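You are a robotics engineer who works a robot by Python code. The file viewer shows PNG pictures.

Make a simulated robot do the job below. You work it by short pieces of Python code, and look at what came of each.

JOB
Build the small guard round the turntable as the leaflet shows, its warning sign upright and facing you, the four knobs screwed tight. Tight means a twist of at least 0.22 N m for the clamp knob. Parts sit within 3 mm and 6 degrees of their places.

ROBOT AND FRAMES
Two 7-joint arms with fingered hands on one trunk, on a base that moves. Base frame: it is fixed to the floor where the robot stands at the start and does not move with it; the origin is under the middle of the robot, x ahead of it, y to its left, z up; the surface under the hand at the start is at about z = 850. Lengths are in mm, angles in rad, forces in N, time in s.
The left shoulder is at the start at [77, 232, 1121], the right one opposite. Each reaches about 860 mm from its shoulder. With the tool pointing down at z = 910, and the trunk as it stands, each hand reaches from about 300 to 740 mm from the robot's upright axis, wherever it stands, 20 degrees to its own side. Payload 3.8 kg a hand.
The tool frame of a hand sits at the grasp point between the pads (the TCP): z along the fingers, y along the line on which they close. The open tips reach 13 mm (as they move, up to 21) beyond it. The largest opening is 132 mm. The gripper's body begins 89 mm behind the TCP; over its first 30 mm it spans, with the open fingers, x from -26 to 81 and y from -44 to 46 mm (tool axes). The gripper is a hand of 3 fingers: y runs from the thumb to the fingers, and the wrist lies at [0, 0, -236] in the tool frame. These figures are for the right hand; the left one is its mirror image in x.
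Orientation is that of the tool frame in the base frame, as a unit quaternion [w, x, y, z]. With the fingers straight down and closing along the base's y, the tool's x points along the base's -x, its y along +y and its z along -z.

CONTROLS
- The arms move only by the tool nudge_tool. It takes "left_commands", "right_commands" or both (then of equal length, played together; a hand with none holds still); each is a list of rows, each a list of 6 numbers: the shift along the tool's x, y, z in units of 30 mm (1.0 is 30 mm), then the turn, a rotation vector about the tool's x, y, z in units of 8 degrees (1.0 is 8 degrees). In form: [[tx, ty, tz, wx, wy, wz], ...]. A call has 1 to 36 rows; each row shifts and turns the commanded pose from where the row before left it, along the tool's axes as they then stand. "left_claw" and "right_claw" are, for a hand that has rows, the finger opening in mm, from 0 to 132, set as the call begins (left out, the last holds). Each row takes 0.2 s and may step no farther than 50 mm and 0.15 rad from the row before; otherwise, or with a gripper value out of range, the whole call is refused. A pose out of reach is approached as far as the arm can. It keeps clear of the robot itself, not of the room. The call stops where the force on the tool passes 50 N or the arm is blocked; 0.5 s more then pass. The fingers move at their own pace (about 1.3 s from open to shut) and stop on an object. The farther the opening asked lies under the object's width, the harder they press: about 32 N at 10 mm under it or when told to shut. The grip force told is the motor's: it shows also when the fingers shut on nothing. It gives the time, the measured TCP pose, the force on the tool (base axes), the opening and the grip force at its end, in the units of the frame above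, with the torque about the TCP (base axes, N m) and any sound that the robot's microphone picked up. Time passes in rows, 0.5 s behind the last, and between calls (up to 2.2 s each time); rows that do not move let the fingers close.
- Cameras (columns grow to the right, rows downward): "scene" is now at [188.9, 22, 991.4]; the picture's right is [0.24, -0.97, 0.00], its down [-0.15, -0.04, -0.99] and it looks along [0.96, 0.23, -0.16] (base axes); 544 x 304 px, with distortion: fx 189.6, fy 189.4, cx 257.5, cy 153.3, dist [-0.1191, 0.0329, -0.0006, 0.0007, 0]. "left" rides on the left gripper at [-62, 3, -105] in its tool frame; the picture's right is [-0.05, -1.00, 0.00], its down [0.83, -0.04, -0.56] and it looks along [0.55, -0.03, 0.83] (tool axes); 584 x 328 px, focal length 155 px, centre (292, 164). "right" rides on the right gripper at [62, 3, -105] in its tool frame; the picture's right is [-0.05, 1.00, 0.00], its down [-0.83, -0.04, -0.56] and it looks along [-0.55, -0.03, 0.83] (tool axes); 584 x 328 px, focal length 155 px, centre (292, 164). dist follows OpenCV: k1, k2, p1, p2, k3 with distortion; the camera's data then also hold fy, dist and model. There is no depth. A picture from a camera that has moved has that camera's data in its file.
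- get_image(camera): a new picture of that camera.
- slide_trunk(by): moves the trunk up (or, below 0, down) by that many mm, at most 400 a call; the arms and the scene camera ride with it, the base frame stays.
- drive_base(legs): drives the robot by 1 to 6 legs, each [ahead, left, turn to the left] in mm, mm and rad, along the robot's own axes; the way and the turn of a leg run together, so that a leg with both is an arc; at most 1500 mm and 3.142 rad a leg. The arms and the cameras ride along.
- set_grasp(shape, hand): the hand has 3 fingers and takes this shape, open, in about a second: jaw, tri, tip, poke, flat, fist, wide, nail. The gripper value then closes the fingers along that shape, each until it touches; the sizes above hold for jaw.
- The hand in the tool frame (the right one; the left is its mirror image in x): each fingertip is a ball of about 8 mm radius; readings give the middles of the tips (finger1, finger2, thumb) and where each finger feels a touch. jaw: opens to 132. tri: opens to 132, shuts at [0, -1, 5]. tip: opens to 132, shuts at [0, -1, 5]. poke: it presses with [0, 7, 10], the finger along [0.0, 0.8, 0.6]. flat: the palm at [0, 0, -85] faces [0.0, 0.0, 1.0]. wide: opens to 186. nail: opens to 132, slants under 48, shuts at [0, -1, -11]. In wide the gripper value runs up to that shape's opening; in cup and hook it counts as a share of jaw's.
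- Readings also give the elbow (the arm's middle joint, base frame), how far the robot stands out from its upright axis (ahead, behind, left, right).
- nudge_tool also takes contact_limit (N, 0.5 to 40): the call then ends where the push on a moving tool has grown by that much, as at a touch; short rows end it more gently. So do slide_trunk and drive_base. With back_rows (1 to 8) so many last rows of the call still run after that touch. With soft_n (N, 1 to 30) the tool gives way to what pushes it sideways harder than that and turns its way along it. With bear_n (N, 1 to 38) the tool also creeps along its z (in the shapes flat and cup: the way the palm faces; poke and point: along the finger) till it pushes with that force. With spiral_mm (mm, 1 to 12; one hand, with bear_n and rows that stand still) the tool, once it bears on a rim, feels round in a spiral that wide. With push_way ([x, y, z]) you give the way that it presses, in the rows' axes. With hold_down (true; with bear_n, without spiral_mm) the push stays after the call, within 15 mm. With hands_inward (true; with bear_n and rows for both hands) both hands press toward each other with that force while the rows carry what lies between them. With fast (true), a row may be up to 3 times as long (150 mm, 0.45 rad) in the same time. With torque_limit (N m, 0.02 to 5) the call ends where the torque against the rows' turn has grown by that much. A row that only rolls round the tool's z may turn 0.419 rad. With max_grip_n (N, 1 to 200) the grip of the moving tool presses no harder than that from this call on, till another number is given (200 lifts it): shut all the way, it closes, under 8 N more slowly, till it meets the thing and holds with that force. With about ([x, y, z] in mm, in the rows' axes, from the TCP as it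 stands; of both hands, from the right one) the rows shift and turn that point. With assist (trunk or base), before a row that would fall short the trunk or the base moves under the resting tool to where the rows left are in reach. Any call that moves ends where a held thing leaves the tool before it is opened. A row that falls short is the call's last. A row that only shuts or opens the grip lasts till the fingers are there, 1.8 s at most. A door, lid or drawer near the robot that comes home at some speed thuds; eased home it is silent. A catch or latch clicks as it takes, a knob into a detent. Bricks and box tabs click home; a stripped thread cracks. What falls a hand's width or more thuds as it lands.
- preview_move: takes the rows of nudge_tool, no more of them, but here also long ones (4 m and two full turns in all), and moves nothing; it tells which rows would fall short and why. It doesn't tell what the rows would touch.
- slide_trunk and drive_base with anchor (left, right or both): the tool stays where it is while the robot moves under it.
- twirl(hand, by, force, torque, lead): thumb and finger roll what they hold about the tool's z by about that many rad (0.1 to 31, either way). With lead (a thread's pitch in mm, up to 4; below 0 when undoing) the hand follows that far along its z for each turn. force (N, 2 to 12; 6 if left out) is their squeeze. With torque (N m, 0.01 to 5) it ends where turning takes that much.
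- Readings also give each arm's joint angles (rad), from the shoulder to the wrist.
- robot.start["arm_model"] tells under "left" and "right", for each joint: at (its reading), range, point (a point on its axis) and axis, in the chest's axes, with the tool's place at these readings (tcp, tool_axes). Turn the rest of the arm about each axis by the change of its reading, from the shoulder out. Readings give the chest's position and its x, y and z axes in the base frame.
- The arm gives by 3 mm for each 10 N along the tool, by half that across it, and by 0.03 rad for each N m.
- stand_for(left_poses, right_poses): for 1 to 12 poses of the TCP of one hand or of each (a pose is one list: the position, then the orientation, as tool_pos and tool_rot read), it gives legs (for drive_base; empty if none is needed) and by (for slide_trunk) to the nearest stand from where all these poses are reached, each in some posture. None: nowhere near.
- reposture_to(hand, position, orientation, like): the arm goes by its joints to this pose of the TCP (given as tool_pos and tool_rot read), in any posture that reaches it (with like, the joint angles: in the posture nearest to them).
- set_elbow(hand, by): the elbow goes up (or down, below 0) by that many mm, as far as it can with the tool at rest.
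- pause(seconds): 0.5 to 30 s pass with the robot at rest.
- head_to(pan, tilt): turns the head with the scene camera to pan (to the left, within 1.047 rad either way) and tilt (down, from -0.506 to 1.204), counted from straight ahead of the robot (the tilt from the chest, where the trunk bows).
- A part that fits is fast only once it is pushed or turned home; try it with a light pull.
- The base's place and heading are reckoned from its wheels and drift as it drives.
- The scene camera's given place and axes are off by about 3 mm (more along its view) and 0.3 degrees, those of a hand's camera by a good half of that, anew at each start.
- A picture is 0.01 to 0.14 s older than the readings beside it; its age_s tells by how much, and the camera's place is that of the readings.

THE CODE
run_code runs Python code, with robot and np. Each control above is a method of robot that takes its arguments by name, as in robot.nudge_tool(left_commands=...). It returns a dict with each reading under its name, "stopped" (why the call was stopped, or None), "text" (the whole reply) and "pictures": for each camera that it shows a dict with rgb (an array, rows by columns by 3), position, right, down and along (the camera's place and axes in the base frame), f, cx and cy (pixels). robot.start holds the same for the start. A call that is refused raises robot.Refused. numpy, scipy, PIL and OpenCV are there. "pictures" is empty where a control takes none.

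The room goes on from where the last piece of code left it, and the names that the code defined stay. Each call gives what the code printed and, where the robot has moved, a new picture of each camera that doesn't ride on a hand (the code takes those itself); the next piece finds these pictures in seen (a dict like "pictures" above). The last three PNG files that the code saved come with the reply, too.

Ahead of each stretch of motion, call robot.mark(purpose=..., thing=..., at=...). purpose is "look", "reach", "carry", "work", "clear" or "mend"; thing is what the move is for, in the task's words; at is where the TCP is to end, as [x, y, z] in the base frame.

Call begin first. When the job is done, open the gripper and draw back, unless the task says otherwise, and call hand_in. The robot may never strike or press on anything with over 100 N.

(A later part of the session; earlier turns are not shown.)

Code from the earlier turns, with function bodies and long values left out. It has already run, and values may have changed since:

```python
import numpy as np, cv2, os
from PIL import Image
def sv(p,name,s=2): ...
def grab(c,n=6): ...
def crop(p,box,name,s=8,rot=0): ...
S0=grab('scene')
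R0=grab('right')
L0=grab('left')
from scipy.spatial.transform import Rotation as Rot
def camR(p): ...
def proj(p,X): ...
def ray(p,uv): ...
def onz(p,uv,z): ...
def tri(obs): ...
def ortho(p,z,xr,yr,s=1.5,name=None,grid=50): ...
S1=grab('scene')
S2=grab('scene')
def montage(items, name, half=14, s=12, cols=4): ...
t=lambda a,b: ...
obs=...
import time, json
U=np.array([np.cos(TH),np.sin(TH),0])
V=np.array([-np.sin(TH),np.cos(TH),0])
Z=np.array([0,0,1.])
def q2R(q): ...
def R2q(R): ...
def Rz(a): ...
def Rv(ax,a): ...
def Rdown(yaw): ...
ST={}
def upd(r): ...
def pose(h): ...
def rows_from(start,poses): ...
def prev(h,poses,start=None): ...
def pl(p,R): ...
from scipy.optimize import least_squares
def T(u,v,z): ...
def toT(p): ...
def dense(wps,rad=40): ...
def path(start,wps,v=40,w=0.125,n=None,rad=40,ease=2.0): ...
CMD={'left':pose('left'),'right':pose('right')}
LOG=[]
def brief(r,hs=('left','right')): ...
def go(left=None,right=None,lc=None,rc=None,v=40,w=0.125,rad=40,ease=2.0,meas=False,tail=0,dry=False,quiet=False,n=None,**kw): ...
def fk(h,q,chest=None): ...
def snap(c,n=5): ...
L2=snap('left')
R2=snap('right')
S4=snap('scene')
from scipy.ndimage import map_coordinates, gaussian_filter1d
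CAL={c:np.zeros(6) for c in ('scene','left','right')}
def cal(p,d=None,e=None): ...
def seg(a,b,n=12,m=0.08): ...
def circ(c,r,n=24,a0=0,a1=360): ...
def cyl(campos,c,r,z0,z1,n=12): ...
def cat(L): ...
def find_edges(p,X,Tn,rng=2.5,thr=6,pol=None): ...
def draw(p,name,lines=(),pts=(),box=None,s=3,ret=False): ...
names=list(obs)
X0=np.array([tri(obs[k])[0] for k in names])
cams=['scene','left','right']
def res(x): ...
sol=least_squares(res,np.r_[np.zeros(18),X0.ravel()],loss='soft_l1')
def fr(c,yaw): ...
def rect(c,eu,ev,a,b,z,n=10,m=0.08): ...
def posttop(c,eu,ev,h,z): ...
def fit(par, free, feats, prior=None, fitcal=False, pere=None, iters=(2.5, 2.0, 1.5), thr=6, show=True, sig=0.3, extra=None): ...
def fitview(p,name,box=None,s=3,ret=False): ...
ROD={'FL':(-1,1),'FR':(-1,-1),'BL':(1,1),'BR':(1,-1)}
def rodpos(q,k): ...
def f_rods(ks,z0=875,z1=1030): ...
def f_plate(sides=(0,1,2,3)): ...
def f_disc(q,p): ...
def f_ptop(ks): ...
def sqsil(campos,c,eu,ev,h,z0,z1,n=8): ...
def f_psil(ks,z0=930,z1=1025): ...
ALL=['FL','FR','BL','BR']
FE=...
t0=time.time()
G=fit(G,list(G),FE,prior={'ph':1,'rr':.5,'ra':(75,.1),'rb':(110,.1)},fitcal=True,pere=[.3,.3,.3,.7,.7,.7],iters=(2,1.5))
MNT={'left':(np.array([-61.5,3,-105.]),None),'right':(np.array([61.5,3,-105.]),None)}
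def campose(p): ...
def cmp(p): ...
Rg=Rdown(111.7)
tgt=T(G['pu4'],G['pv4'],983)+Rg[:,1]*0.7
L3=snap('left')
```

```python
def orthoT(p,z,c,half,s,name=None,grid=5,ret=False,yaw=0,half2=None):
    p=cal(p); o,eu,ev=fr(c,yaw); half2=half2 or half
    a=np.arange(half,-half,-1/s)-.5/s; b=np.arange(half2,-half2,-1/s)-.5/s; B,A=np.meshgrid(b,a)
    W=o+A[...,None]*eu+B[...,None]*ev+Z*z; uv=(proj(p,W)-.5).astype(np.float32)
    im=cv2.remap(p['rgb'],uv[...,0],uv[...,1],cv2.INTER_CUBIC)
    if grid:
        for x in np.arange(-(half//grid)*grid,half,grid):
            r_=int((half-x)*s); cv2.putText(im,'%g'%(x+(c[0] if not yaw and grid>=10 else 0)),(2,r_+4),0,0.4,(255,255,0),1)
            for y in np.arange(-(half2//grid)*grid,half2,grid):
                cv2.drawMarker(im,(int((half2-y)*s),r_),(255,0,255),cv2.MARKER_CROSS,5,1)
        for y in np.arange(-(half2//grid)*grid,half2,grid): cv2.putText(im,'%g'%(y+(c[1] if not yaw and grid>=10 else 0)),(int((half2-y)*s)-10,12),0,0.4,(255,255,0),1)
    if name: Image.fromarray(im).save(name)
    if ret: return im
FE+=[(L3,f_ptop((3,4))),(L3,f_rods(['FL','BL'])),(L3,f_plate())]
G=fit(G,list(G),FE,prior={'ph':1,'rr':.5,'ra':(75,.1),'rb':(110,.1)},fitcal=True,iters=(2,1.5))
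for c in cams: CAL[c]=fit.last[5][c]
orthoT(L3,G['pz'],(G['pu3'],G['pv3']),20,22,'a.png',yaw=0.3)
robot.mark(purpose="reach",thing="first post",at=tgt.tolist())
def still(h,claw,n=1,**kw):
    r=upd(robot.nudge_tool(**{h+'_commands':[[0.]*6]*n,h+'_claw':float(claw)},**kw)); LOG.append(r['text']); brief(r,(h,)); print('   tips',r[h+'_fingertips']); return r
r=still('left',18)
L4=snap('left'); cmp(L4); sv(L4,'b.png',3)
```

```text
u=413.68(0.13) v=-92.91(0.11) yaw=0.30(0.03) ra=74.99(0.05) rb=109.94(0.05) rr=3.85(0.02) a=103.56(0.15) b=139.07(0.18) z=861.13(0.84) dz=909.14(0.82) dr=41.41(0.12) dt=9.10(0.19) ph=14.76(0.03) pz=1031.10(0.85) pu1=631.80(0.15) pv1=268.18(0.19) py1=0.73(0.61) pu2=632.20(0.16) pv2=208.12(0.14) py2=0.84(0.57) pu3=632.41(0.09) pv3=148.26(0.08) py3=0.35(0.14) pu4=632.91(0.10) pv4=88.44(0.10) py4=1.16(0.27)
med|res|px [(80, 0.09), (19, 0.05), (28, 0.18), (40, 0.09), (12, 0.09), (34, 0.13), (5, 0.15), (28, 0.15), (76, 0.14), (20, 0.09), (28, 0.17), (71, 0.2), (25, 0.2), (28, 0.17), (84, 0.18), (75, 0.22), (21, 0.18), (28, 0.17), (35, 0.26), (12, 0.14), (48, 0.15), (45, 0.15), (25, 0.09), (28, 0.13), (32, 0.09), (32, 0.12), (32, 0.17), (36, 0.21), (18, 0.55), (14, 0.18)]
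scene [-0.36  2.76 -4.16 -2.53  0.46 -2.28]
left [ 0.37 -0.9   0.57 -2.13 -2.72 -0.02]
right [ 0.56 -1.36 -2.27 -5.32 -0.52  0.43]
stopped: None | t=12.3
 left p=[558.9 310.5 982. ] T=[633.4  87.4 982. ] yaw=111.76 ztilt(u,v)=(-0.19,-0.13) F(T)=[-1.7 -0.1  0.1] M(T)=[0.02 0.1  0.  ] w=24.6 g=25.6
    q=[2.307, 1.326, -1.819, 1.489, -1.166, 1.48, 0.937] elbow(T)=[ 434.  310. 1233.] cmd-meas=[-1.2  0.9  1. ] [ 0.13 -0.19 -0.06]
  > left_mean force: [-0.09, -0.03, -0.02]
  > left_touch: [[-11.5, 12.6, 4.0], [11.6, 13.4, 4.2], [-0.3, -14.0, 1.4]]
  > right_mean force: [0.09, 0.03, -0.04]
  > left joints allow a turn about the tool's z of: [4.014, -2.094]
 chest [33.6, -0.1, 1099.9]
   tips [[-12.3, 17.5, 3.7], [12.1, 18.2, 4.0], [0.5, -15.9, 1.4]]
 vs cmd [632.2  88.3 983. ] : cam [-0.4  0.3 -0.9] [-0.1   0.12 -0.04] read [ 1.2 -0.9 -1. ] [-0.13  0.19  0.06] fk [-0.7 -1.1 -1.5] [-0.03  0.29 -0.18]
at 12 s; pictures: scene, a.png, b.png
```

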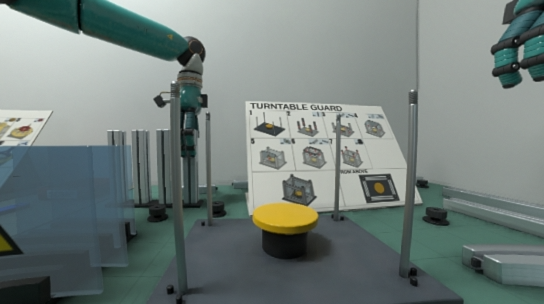

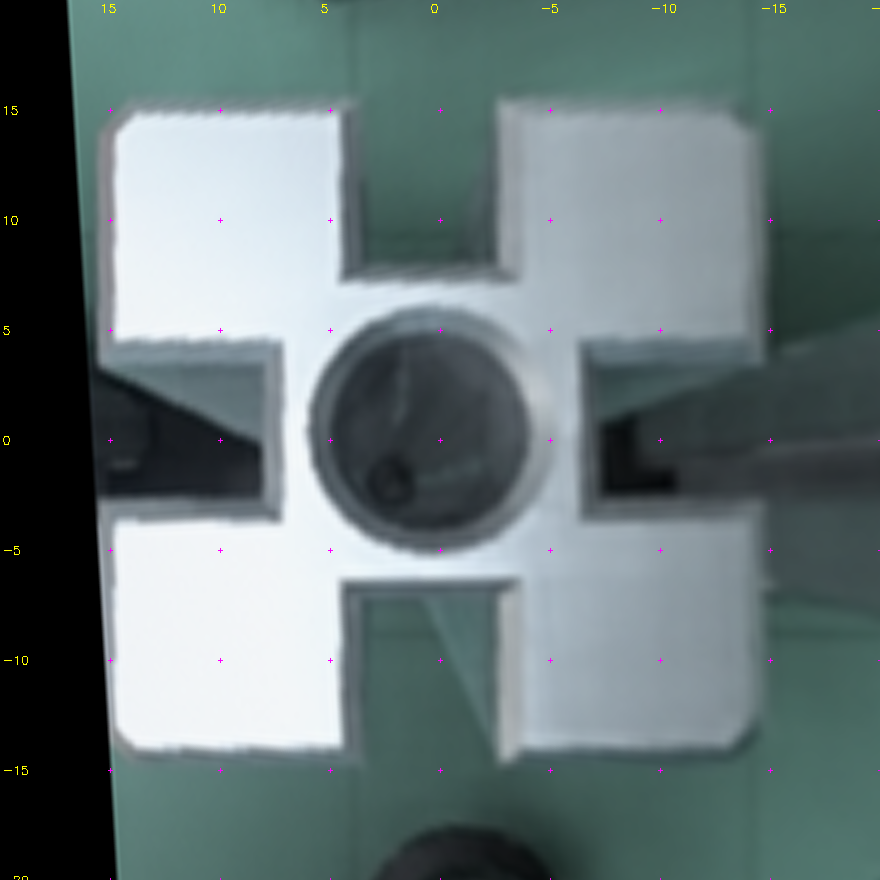

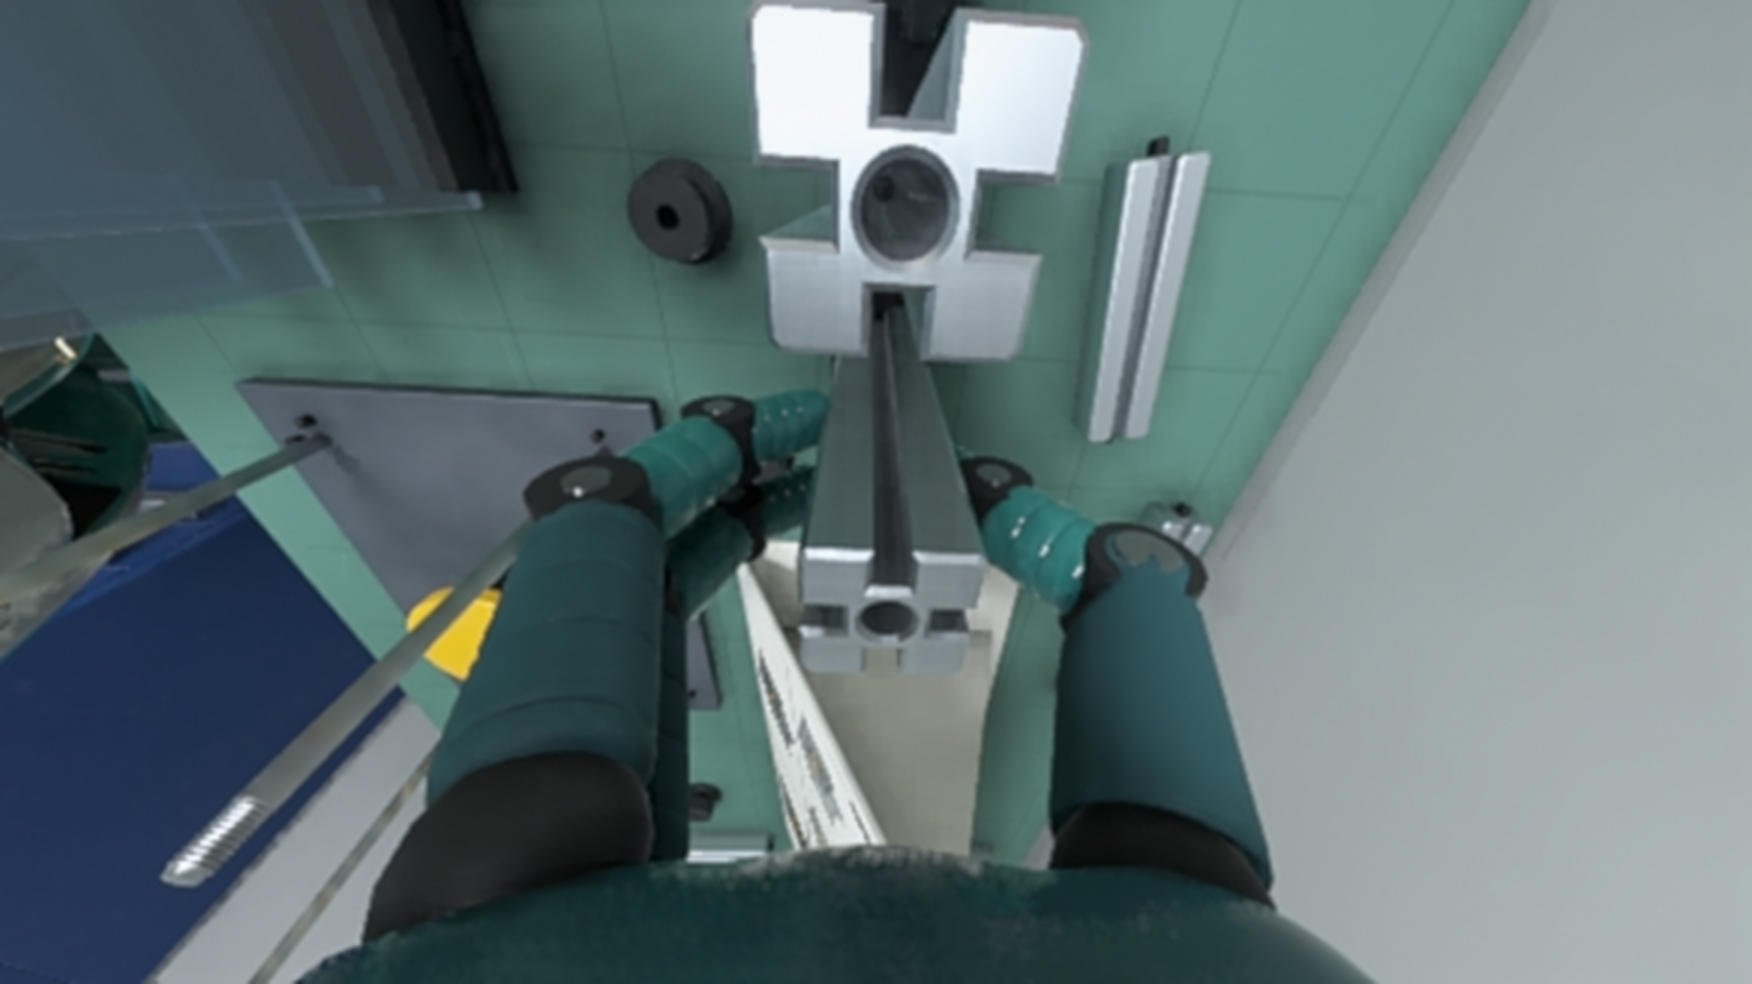

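```python
RODS={k:rodpos(G,k) for k in ALL}; print({k:toT(v).round(1) for k,v in RODS.items()})
Rp=Rdown(111.5)
hov=RODS['BR']+Z*1189+Rp[:,1]*1.5
p0=CMD['left'][0]
go(left=[(p0+Z*150,Rg,60),(hov+T(25,50,8),Rp,40),(hov,Rp)],dry=True)
robot.mark(purpose="carry",thing="first post",at=hov.tolist())
r=go(left=[(p0+Z*22,Rg)],v=8,ease=1)
if not r['stopped'] and abs(r['left_ft_force'][2])<6:
    r=go(left=[(p0+Z*150,Rg,60),(hov+T(25,50,8),Rp,40),(hov,Rp)],v=36)
L5=snap('left'); cmp(L5); S5=snap('scene'); sv(L5,'a.png',3); sv(S5,'b.png',3); print(r['left_fingertips'])
```

```text
{'FL': array([338.1,  16.6,   0. ]), 'FR': array([ 339.3, -203.2,    0. ]), 'BL': array([488.1,  17.4,   0. ]), 'BR': array([ 489.2, -202.5,    0. ])}
14 rows: every row is in reach
stopped: None | t=13.6
 left p=[ 558.9  310.9 1004.5] T=[ 633.5   87.7 1004.5] yaw=111.76 ztilt(u,v)=(-0.09,-0.07) F(T)=[ 0.3  0.7 -1.2] M(T)=[ 0.04  0.   -0.01] w=23.1 g=17.1
    q=[2.339, 1.325, -1.799, 1.461, -1.155, 1.532, 0.93] elbow(T)=[ 428.  307. 1241.] cmd-meas=[-1.3  0.5  0.5] [ 0.07 -0.09 -0.06]
  > left_touch: [[-12.5, 11.8, 3.3], [11.4, 11.9, 3.9], [-0.4, -14.3, 2.1]]
  > left joints allow a turn about the tool's z of: [4.014, -2.094]
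 chest [33.8, -0.1, 1099.9]
stopped: None | t=17.1
 left p=[ 530.2  -12.6 1188.3] T=[ 489.8 -203.5 1188.3] yaw=111.76 ztilt(u,v)=(-0.09,-0.07) F(T)=[ 0.5 -0.4 -1.3] M(T)=[ 0.02 -0.02  0.01] w=23.4 g=17.1
    q=[2.639, 0.492, -1.634, 0.745, -0.93, 1.888, 1.23] elbow(T)=[ 371.   50. 1316.] cmd-meas=[-2.   1.   0.7] [ 0.06 -0.09 -0.26]
  > left_touch: [[-12.3, 12.3, 3.6], [11.8, 12.7, 3.6], [-0.1, -14.7, 2.1]]
  > left joints allow a turn about the tool's z of: [4.189, -1.92]
 chest [33.8, -1.6, 1101.2]
 vs cmd [ 487.7 -202.5 1189. ] : cam [ 1.  -2.4 -0.1] [-0.15  0.07  0.18] read [ 2.  -1.  -0.7] [-0.06  0.09  0.26] fk [ 2.3 -4.1 -0.9] [-0.06  0.06  0.15]
[[-12.3, 17.5, 3.7], [12.1, 18.2, 4.0], [-0.1, -16.4, 1.9]]
at 17 s; pictures: scene, a.png, b.png
```

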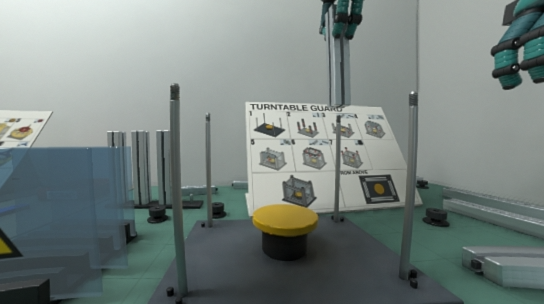

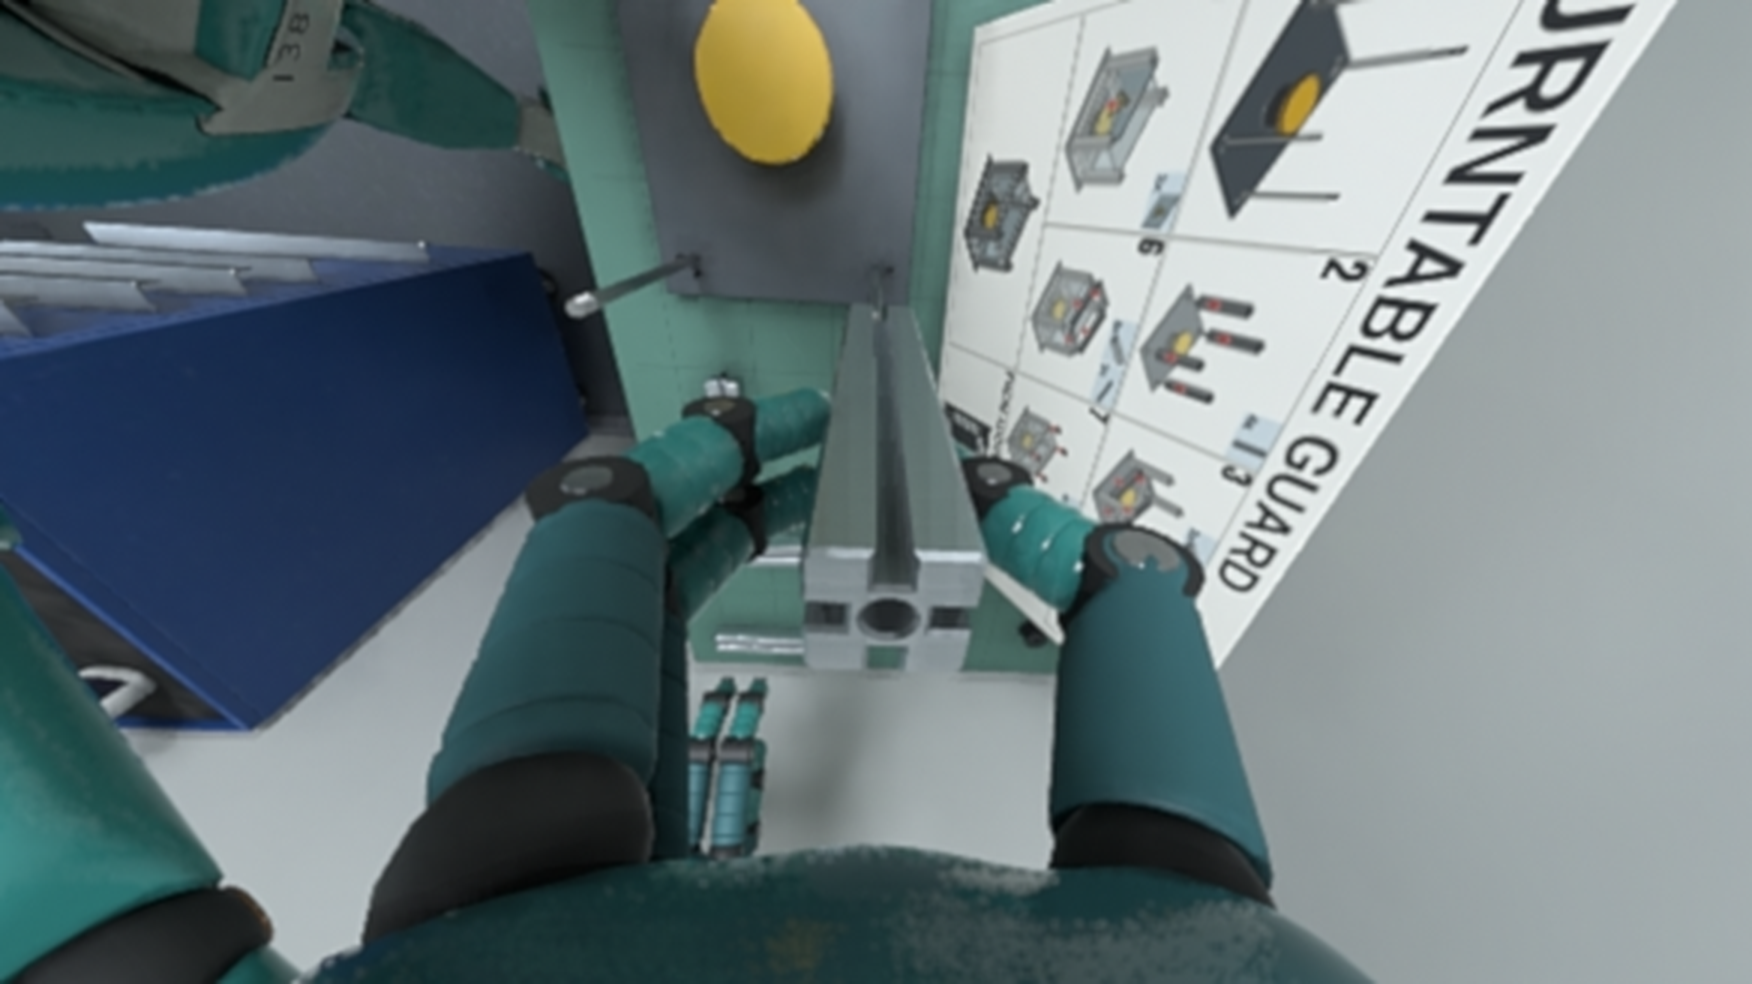

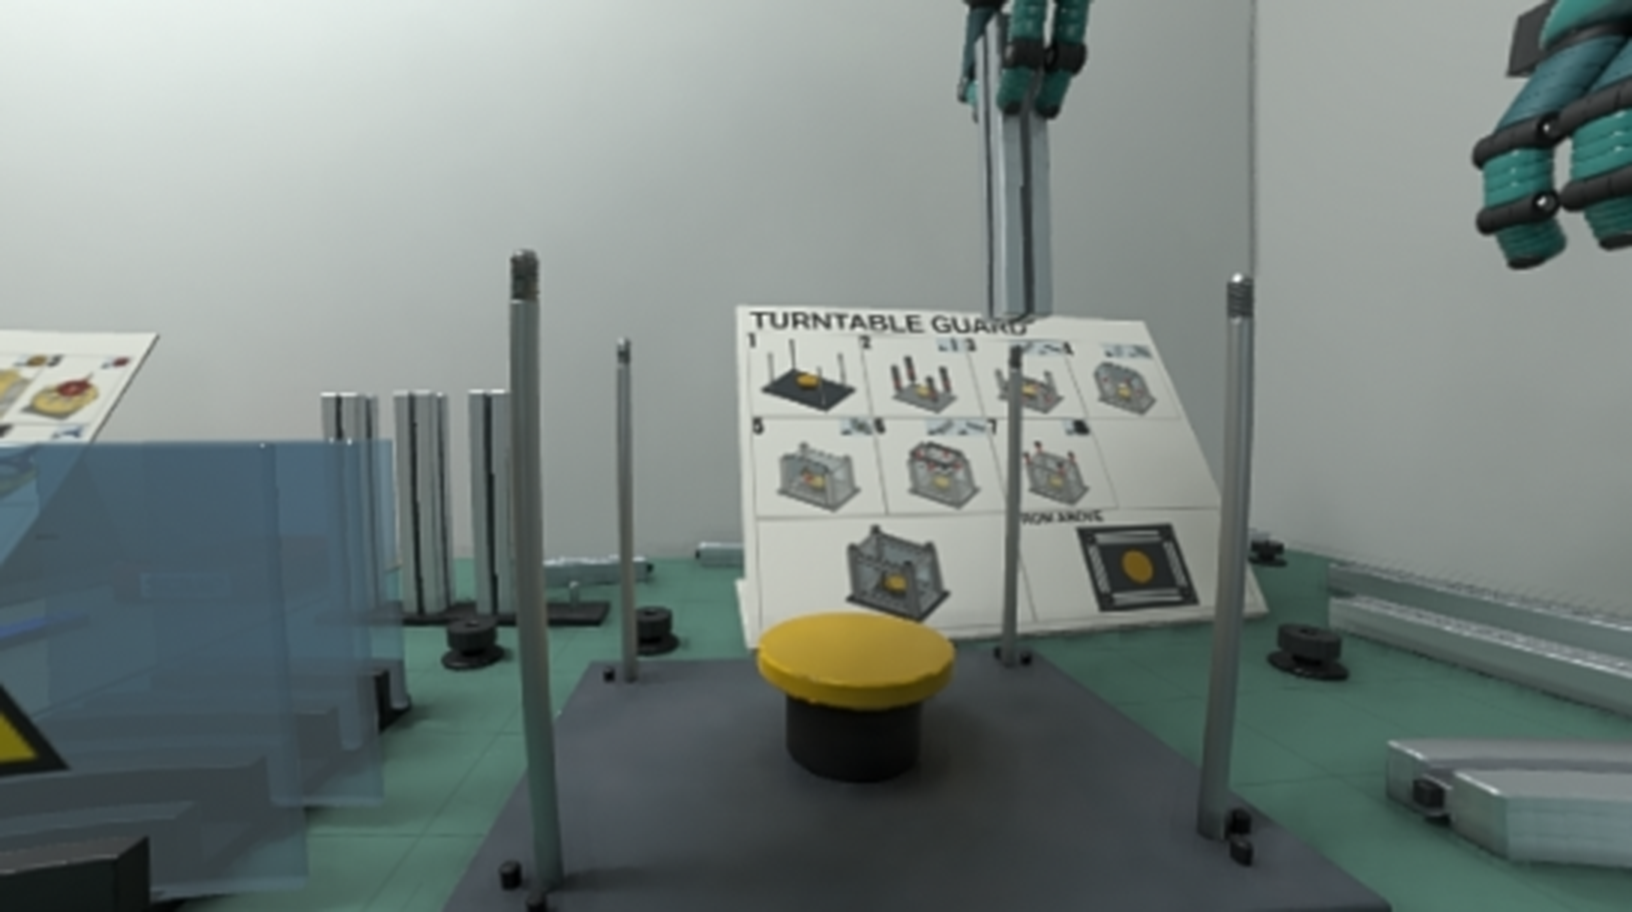

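```python
BT=np.c_[U,V,Z]
def RT(q,pre=''):  # part axes (columns) in base frame from yaw and leans; tu,tv: lean of part z toward +u,+v in deg
    return BT@Rot.from_rotvec(np.radians([-q[pre+'tv'],q[pre+'tu'],0])).as_matrix()@Rz(q[pre+'y'])
def f_post(which,z0=5,z1=105):
    def f(q,p):
        R=RT(q,'h'); c=T(q['hu'],q['hv'],q['hz']); cam=R.T@(p['position']-c); L=[]; h=q['hh']
        if 'sil' in which: L+=sqsil(cam,np.zeros(3),np.eye(3)[0],np.eye(3)[1],h-0.3,z0,z1,16)
        if 'top' in which: L+=posttop(np.zeros(3),np.eye(3)[0],np.eye(3)[1],h-0.25,q['hL']-0.4)
        if 'bot' in which:
            for s_ in posttop(np.zeros(3),np.eye(3)[0],np.eye(3)[1],h-0.25,0.3):
                m=s_[0].mean(0); nr=np.zeros(3); i=np.argmax(np.abs(m[:2])); nr[i]=np.sign(m[i])
                if ((cam-m)@nr>0)==(cam[2]>0): L.append(s_)
        X,Tn=cat(L); return X@R.T+c,Tn@R.T
    return f
def postfit(Lp,Sp,init,rod,others=()):
    q=dict(G); q.update(init)
    F=[(Lp,f_post(('sil',),10,165)),(Lp,f_post(('top','bot'))),(Sp,f_post(('sil',),3,110)),(Sp,f_post(('bot',)))]+list(others)
    return fit(q,['hu','hv','hz','htu','htv','hy','hh','hL'],F,prior={'hh':(15,.3),'hL':(init['hL'],init.get('sL',3))},iters=(3,2,1.5),thr=4)
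tp,tR=campose(L5); b=toT(tp+tR@[0,-1.5,126])
H=postfit(L5,S5,dict(hu=b[0],hv=b[1],hz=b[2],htu=0.6,htv=0,hy=0.5,hh=15,hL=175),'BR')
a=fitview(L5,None,(250,80,350,240),6,True); c=fitview(S5,None,(300,0,380,160),6,True); Image.fromarray(np.hstack([a,c])).save('a.png')
q=fit(G,['u','v','yaw'],[(S5,f_rods(ALL)),(S5,f_disc),(S5,f_plate((2,3)))],iters=(1.5,1.5))
q=fit(G,['u','v'],[(L5,f_rods(['FR'])),(L5,f_disc),(L5,f_plate((0,2,3)))],iters=(1.5,1.5)); fitview(L5,'b.png',(170,0,330,130),8)
```

```text
hu=492.22(0.17) hv=-204.59(0.14) hz=1064.84(0.21) htu=-0.24(0.06) htv=0.67(0.09) hy=1.11(0.27) hh=14.57(0.05) hL=175.44(0.32)
med|res|px [(30, 0.17), (27, 0.15), (21, 0.09), (12, 0.16)]
u=413.61(0.09) v=-92.90(0.05) yaw=0.35(0.05)
med|res|px [(72, 0.11), (28, 0.21), (13, 0.07)]
u=412.67(0.16) v=-94.82(0.15)
med|res|px [(19, 0.18), (22, 0.3), (26, 0.34)]
at 17 s; pictures: a.png, b.png
```

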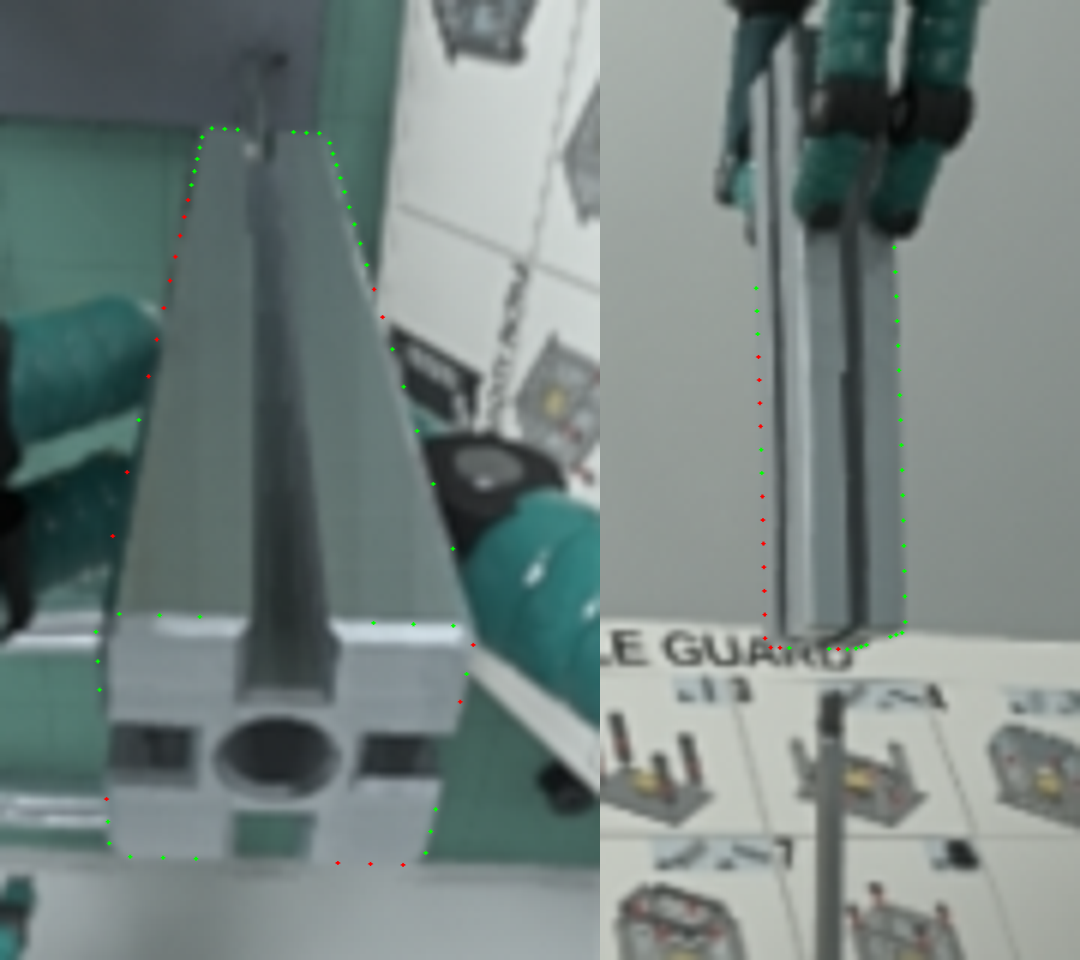

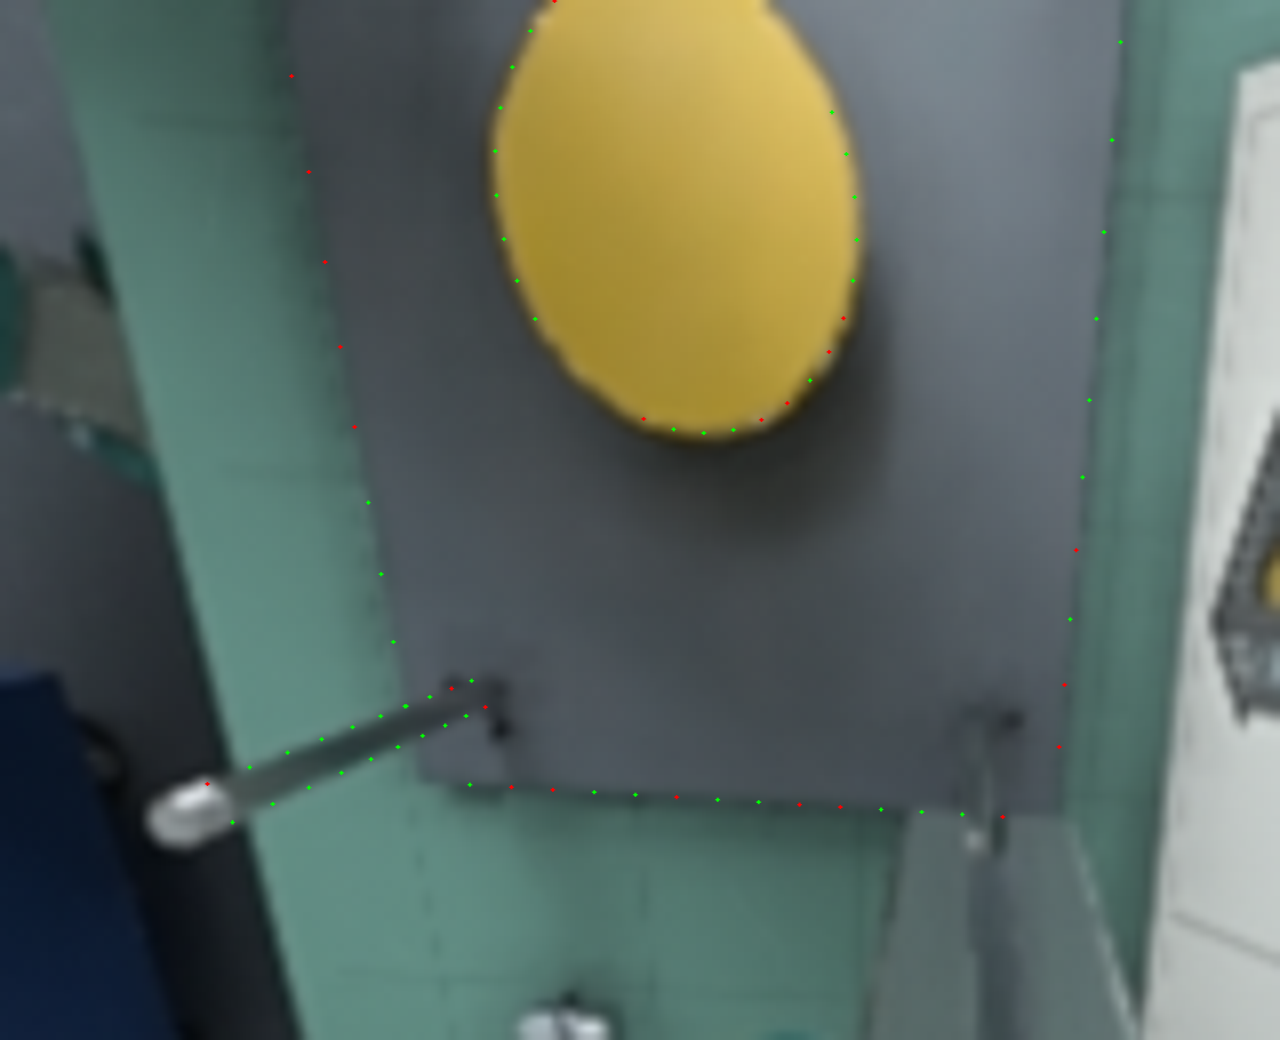

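```python
FE+=[(L5,f_rods(['FR'])),(L5,f_disc),(L5,f_plate((0,2,3))),(S5,f_rods(ALL)),(S5,f_disc)]
FH=[(L5,f_post(('sil',),10,165)),(L5,f_post(('top','bot'))),(S5,f_post(('sil',),3,110)),(S5,f_post(('bot',)))]
Q=dict(H); free=list(G)+['hu','hv','hz','htu','htv','hy','hh','hL']
t0=time.time()
Q=fit(Q,free,FE+FH,prior={'ph':1,'rr':.5,'ra':(75,.1),'rb':(110,.1),'hh':(15,.3)},fitcal=True,pere=[.4,.4,.4,1,1,1],iters=(2,1.5)); print(time.time()-t0)
print({k:toT(rodpos(Q,k)).round(1) for k in ALL})
```

```text
u=413.72(0.32) v=-93.25(0.32) yaw=0.33(0.06) ra=75.03(0.06) rb=110.00(0.07) rr=3.84(0.02) a=103.40(0.16) b=138.54(0.20) z=862.42(1.51) dz=909.76(1.48) dr=41.55(0.10) dt=8.89(0.17) ph=14.75(0.03) pz=1032.59(1.51) pu1=632.20(0.39) pv1=268.05(0.45) py1=0.59(0.62) pu2=632.30(0.37) pv2=208.00(0.35) py2=0.90(0.53) pu3=632.59(0.31) pv3=148.06(0.31) py3=0.33(0.14) pu4=633.20(0.30) pv4=88.27(0.32) py4=1.28(0.28) hu=492.75(0.41) hv=-204.38(0.38) hz=1065.52(1.51) htu=-0.22(0.09) htv=0.40(0.11) hy=1.02(0.29) hh=14.83(0.09) hL=175.35(0.63)
med|res|px [(78, 0.11), (19, 0.05), (28, 0.19), (40, 0.07), (11, 0.04), (35, 0.16), (5, 0.31), (28, 0.15), (72, 0.12), (21, 0.11), (28, 0.17), (73, 0.18), (25, 0.1), (28, 0.13), (84, 0.18), (75, 0.22), (22, 0.12), (28, 0.15), (36, 0.23), (12, 0.06), (48, 0.14), (45, 0.13), (24, 0.08), (28, 0.18), (32, 0.1), (32, 0.12), (32, 0.07), (37, 0.15), (16, 0.48), (14, 0.06), (19, 0.14), (22, 0.26), (26, 0.23), (73, 0.12), (28, 0.22), (28, 0.16), (27, 0.18), (16, 0.11), (12, 0.18)]
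scene [ 0.02  1.83 -4.27 -1.9   0.61 -1.73]
left [ 0.7   0.08 -0.61 -3.68 -2.49 -0.32]
right [-0.28 -1.19 -2.45 -3.93 -1.9   0.62]
 e scene [-0.01  0.11 -0.03 -0.1  -0.18  0.1 ]
 e scene [ 0.11 -0.01 -0.   -0.12  0.07  0.23]
 e scene [-0.05  0.14 -0.04  0.12 -0.28 -0.29]
 e scene [-0.03 -0.09 -0.03 -0.27  0.43  0.03]
 e left [-0.04 -0.06 -0.01 -0.06  0.8   0.18]
 e right [ 0.15 -0.16  0.04 -0.26 -0.1   0.12]
 e left [ 0.04  0.23  0.2   0.23 -0.75  0.71]
 e right [-0.16  0.11 -0.09 -0.18 -0.11 -0.06]
 e left [-0.17  0.1   0.1   0.27  0.18  0.51]
 e left [ 0.2  -0.26 -0.3  -0.84 -0.51 -1.43]
 e scene [-0.02 -0.12  0.08  0.3  -0.02 -0.14]
32.46623134613037
{'FL': array([338.1,  16.3,   0. ]), 'FR': array([ 339.3, -203.7,    0. ]), 'BL': array([488.1,  17.2,   0. ]), 'BR': array([ 489.4, -202.8,    0. ])}
at 17 s; pictures: none, as the robot has not moved
```

```python
for c in cams: CAL[c]=fit.last[5][c]
for k in G: G[k]=Q[k]
RODS={k:rodpos(G,k) for k in ALL}; RG=BT@Rz(G['yaw'])
def regoal(h,c,R,c2,R2):
    D=R2@R.T; p,Rc=CMD[h]; return (c2+D@(p-c),D@Rc)
c=T(Q['hu'],Q['hv'],Q['hz']); Rh=RT(Q,'h')
g1=regoal('left',c,Rh,RODS['BR']+Z*1055,RG); g2=(g1[0]-Z*30,g1[1])
robot.mark(purpose="carry",thing="first post",at=(g1[0]-Z*193).tolist())
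r=go(left=[g1+(3,),g2],v=5,ease=1,contact_limit=6)
L6=snap('left'); cmp(L6); S6=snap('scene'); crop(S6,(300,20,380,160),'a.png',6)
```

```text
stopped: None | t=19.4
 left p=[ 527.6  -12.  1147.9] T=[ 487.6 -202.  1147.9] yaw=111.19 ztilt(u,v)=(-0.01,0.41) F(T)=[-1.2 -0.1 -1.8] M(T)=[-0.02  0.02  0.  ] w=23.4 g=17.5
    q=[2.595, 0.564, -1.634, 0.953, -0.939, 1.782, 1.312] elbow(T)=[ 389.   66. 1310.] cmd-meas=[-2.7  0.3  0.6] [-0.01  0.21 -0.38]
  > left_touch: [[-11.6, 12.0, 4.5], [11.6, 12.0, 4.1], [-0.2, -15.3, 2.2]]
  > left joints allow a turn about the tool's z of: [4.363, -2.094]
 chest [33.9, -1.6, 1101.2]
 vs cmd [ 484.8 -201.7 1148.5] : cam [ 3.1 -1.3 -1.5] [-0.02 -0.17  0.47] read [ 2.7 -0.3 -0.6] [ 0.01 -0.21  0.38] fk [ 2.4 -2.7 -0.1] [ 0.03 -0.24  0.34]
at 19 s; pictures: scene, a.png
```

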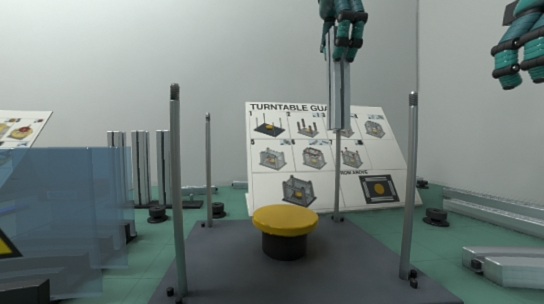

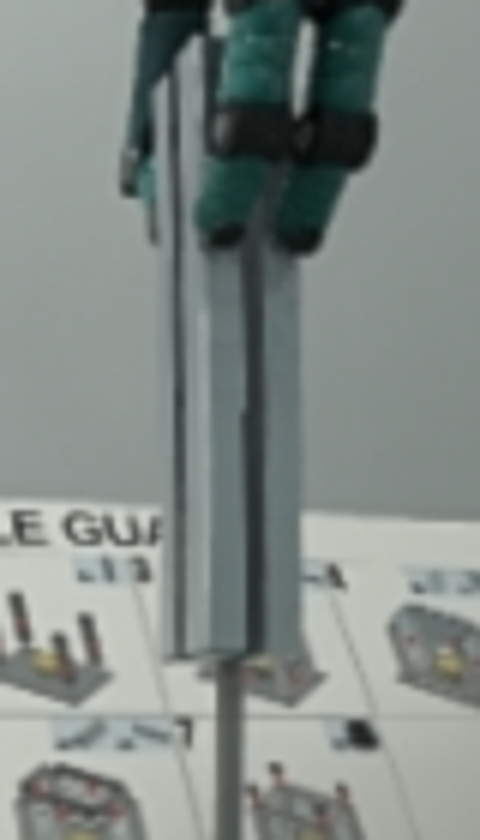

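```python
p,R=CMD['left']
r=go(left=[(p-Z*168,R)],v=6,ease=1,contact_limit=8)
L7=snap('left'); cmp(L7); S7=snap('scene'); crop(S7,(290,80,390,240),'a.png',6); sv(L7,'b.png',2)
```

```text
stopped: stopped in row 30 (left hand): the force on the tool changed by as much as was asked; the commanded pose now lies on the row's line, as far along as the tool got | t=27.0
 left p=[525.8 -12.7 985.6] T=[ 485.6 -202.   985.6] yaw=111.19 ztilt(u,v)=(-0.01,0.41) F(T)=[ 0.6 -1.5  0.8] M(T)=[-0.02 -0.02 -0.01] w=22.1 g=12.3
    q=[2.41, 0.635, -1.724, 1.34, -1.045, 1.421, 1.478] elbow(T)=[ 433.   89. 1252.] cmd-meas=[0. 0. 0.] [0. 0. 0.]
  > left_touch: [[-12.3, 11.6, 4.4], [12.9, 11.6, 4.2], [0.1, -15.3, 2.5]]
  > left joints allow a turn about the tool's z of: [4.538, -1.92]
  > stopped in row 30 (left hand): the force on the tool changed by as much as was asked; the commanded pose now lies on the row's line, as far along as the tool got
 chest [33.3, 0.8, 1099.9]
 vs cmd [ 485.6 -202.   985.6] : cam [1.2 0.6 0.2] [-0.04  0.03  0.09] read [0. 0. 0.] [0. 0. 0.] fk [ 0.1 -0.   0.5] [-0.1   0.03  0.03]
at 27 s; pictures: scene, a.png, b.png
```

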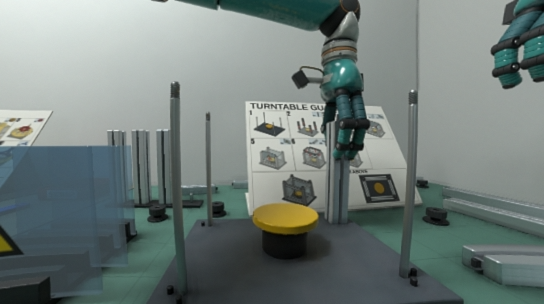

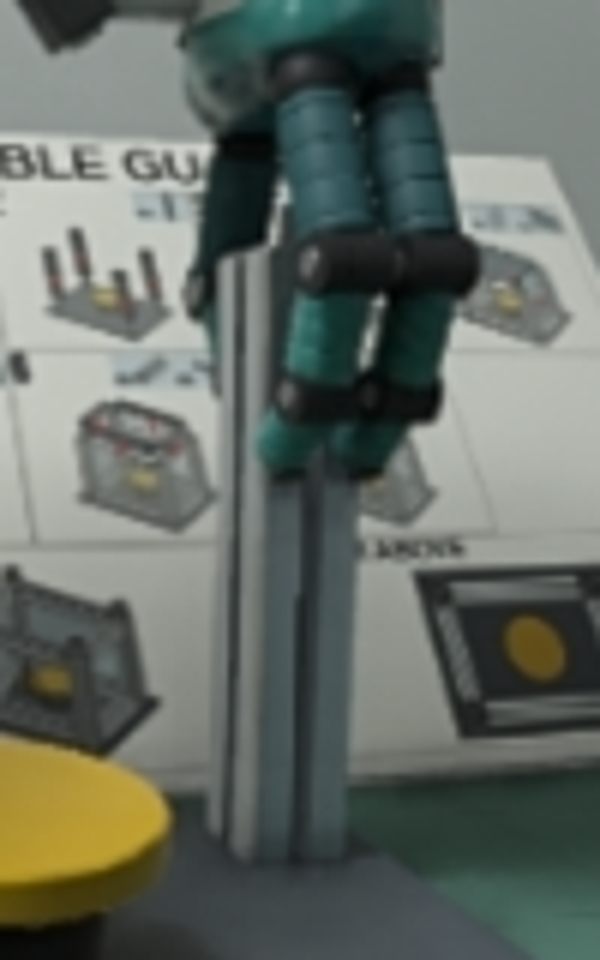

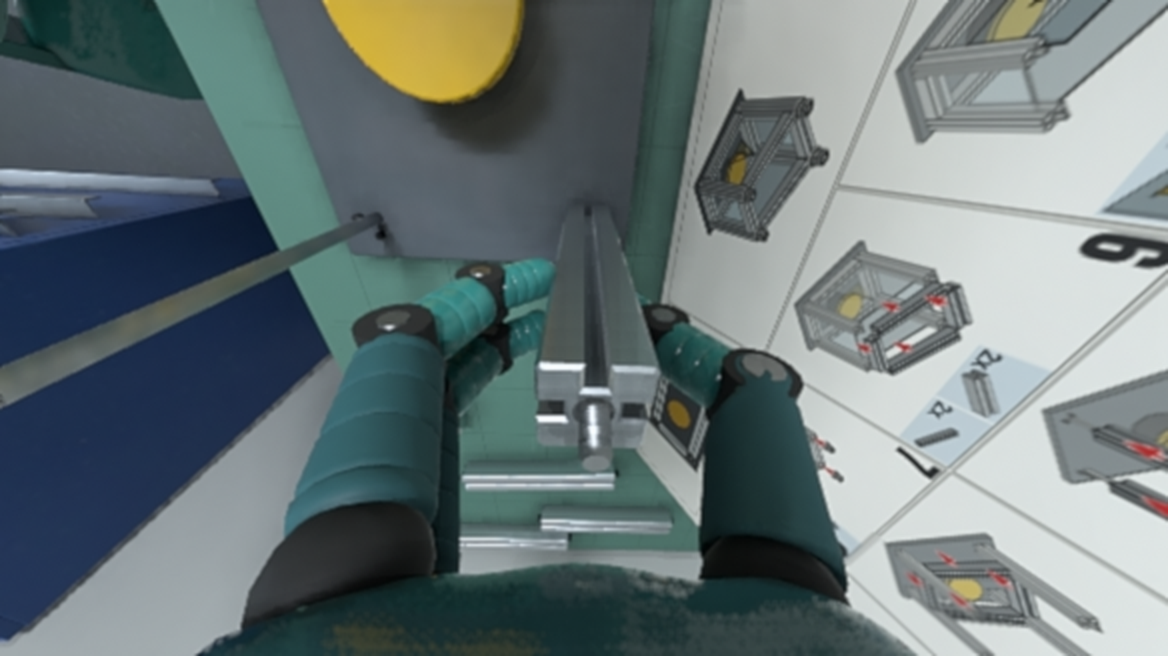

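```python
def cpose(h):
    p=robot.get_image(camera=h)['pictures'][h]; p['cam']=h; return campose(p)
def go(left=None,right=None,lc=None,rc=None,v=40,w=0.125,rad=40,ease=2.0,head=0,tail=0,dry=False,quiet=False,n=None,**kw):
    W={h:x for h,x in (('left',left),('right',right)) if x is not None}
    st={h:CMD[h] for h in W}
    if n is None: n=max(len(path(st[h],W[h],v,w,None,rad,ease)) for h in W)
    ps={h:path(st[h],W[h],v,w,n,rad,ease) for h in W}
    args={h+'_commands':[[0.]*6]*head+rows_from(st[h],ps[h])+[[0.]*6]*tail for h in W}
    if dry:
        r=robot.preview_move(**args); print(n,'rows:',r['text'].split('\nleft fing')[0].split('\nright fing')[0]); return 'every row is in reach' in r['text']
    if lc is not None: args['left_claw']=float(lc)
    if rc is not None: args['right_claw']=float(rc)
    r=upd(robot.nudge_tool(**args,**kw)); LOG.append(r['text'])
    for h in W:
        a,Ra=cpose(h); Rc=ps[h][-1][1]
        if np.degrees(Rot.from_matrix(Ra@Rc.T).magnitude())>0.8: Rc=Ra
        if not quiet: print(' %s at %s  (goal-at %s, rot %s)'%(h,toT(a).round(1),toT(ps[h][-1][0]-a).round(1),toT(np.degrees(Rot.from_matrix(ps[h][-1][1]@Ra.T).as_rotvec())).round(2)))
        CMD[h]=(a,Rc)
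    if not quiet: brief(r,tuple(W))
    return r
def brief(r,hs=('left','right')):
    s='  t=%s'%(r['clock'])
    for h in hs:
        s+=' %s F=%s M=%s w=%s g=%s q=%s elb=%s'%(h,toT(r[h+'_ft_force']).round(1),toT(r[h+'_ft_torque']).round(2),r[h+'_gripper_width'],r[h+'_grip_force'],np.round(r[h+'_joint angles'],2).tolist(),toT(r[h+'_elbow']).round())
    known=('stopped','text','clock','pictures','trunk travel left (down, up)','robot x, y, heading','stands out','chest position','chest axes','head pan, tilt')
    std=['tool_pos','tool_rot','ft_force','ft_torque','gripper_width','grip_force','shape','fingertips','joint angles','elbow']
    for line in r['text'].split('\n'):
        k=line.split(':')[0]
        if k in known or any(k==h+'_'+x for h in ('left','right') for x in std) or 'joints allow' in k: continue
        if line.strip(): s+='\n    > '+line
    print(s)
CMD['left']=(cpose('left')[0],g1[1]); CMD['right']=(cpose('right')[0],CMD['right'][1])
def topost(k):
    tgt=T(G['pu%d'%k],G['pv%d'%k],983)+Rg[:,1]*2.5
    p,R=CMD['left']
    robot.mark(purpose="clear",thing="post just set",at=(p+Z*(1085-p[2])).tolist())
    r=go(left=[(p+Z*(1120-p[2]),R,45),(tgt+Z*137,Rg,45),(tgt+Z*75,Rg)],lc=66,head=1)
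    robot.mark(purpose="reach",thing="next post",at=tgt.tolist())
    r=go(left=[(tgt,Rg)],v=30)
    return tgt
tgt=topost(3)
L8=snap('left'); sv(L8,'a.png',2)
q=fit(G,['pu3','pv3','py3'],[(L8,f_ptop((3,)))],iters=(3,2))
```

```text
left at [ 627.1  148.3 1057.3]  (goal-at [ 3.  -0.3  0.7], rot [-0.02 -0.19 -0.16])
  t=31.9 left F=[0.7 0.4 0.3] M=[0.03 0.02 0.  ] w=65.5 g=0.1 q=[2.39, 1.46, -1.74, 1.45, -1.18, 1.69, 0.84] elb=[ 407.  345. 1247.]
 left at [631.1 147.2 982.5]  (goal-at [-1.   0.8  0.5], rot [ 0.06 -0.24 -0.15])
  t=33.3 left F=[ 1.1  0.8 -0.1] M=[-0.01 -0.01  0.01] w=65.5 g=0.0 q=[2.26, 1.47, -1.78, 1.54, -1.22, 1.51, 0.86] elb=[ 417.  355. 1228.]
pu3=633.07(0.05) pv3=147.97(0.08) py3=-0.04(0.27)
med|res|px [(24, 0.12)]
at 33 s; pictures: scene, a.png
```

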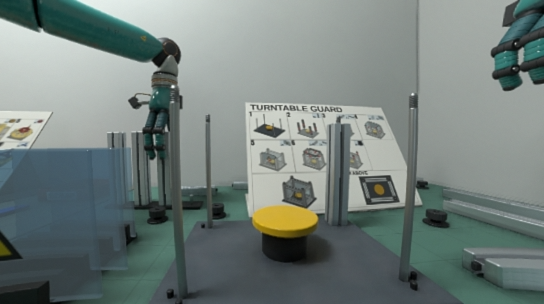

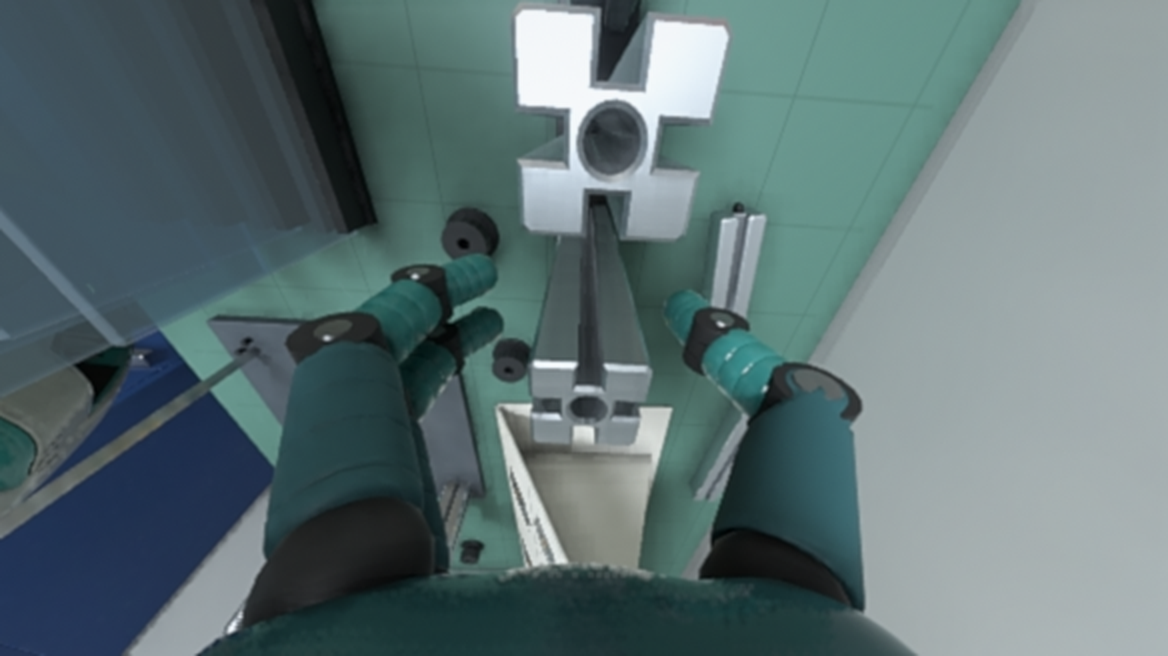

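```python
def carrypost(k):
    still('left',12)
    p0,R0_=CMD['left']
    hov=RODS[k]+Z*1187+Rg[:,1]*3.0
    d=p0-hov; d[2]=0; d/=np.linalg.norm(d)
    robot.mark(purpose="carry",thing="post",at=hov.tolist())
    r=go(left=[(p0+Z*(1150-p0[2]),R0_,70),(hov+d*55+Z*10,Rdown(111.3),40),(hov,Rdown(111.3))],v=36,ease=3)
    Lp=snap('left'); Sp=snap('scene'); tp,tR=campose(Lp); b=toT(tp+tR@[0,-3,123.5])
    H=postfit(Lp,Sp,dict(hu=b[0],hv=b[1],hz=b[2],htu=0,htv=0.3,hy=0.5,hh=15,hL=175,sL=.5),k)
    c=proj(cal(Sp),T(H['hu'],H['hv'],H['hz']))
    a=fitview(Lp,None,(250,80,350,240),6,True); c=fitview(Sp,None,(c[0]-50,c[1]-110,c[0]+50,c[1]+50),6,True); Image.fromarray(np.hstack([a,c])).save('a.png')
    print('rod',toT(RODS[k]).round(1))
    return H,Lp,Sp
H,L9,S9=carrypost('BL')
```

```text
t=34.6 left F=[-0.5 -0.   1.2] M=[0.   0.09 0.  ] w=22.2 g=32.2 q=[2.26, 1.47, -1.78, 1.54, -1.21, 1.52, 0.86] elb=[ 417.  355. 1228.]
    > left_mean force: [-0.08, -0.18, 0.08]
    > left_touch: [[-12.3, 12.2, 3.9], [10.8, 12.1, 3.4], [0.0, -15.2, 3.5]]
    > right_mean force: [0.07, 0.29, -0.36]
   tips [[-11.8, 16.9, 3.5], [12.3, 16.5, 3.8], [0.6, -17.0, 3.3]]
 left at [ 485.5   17.1 1188.1]  (goal-at [-0.4  0.1 -1.1], rot [-0.1   0.01 -0.07])
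  t=37.7 left F=[ 0.2  0.3 -0.9] M=[0.02 0.03 0.02] w=21.7 g=30.2 q=[2.71, 1.23, -1.64, 1.57, -0.91, 1.86, 1.32] elb=[ 394.  281. 1321.]
    > left_touch: [[-11.9, 11.5, 4.5], [10.6, 11.5, 4.7], [0.3, -14.7, 3.0]]
hu=488.47(0.21) hv=15.65(0.13) hz=1063.68(0.18) htu=0.39(0.07) htv=0.60(0.09) hy=1.47(0.25) hh=14.97(0.05) hL=174.75(0.28)
med|res|px [(24, 0.2), (29, 0.22), (32, 0.1), (12, 0.11)]
rod [488.1  17.2   0. ]
at 38 s; pictures: scene, a.png
```

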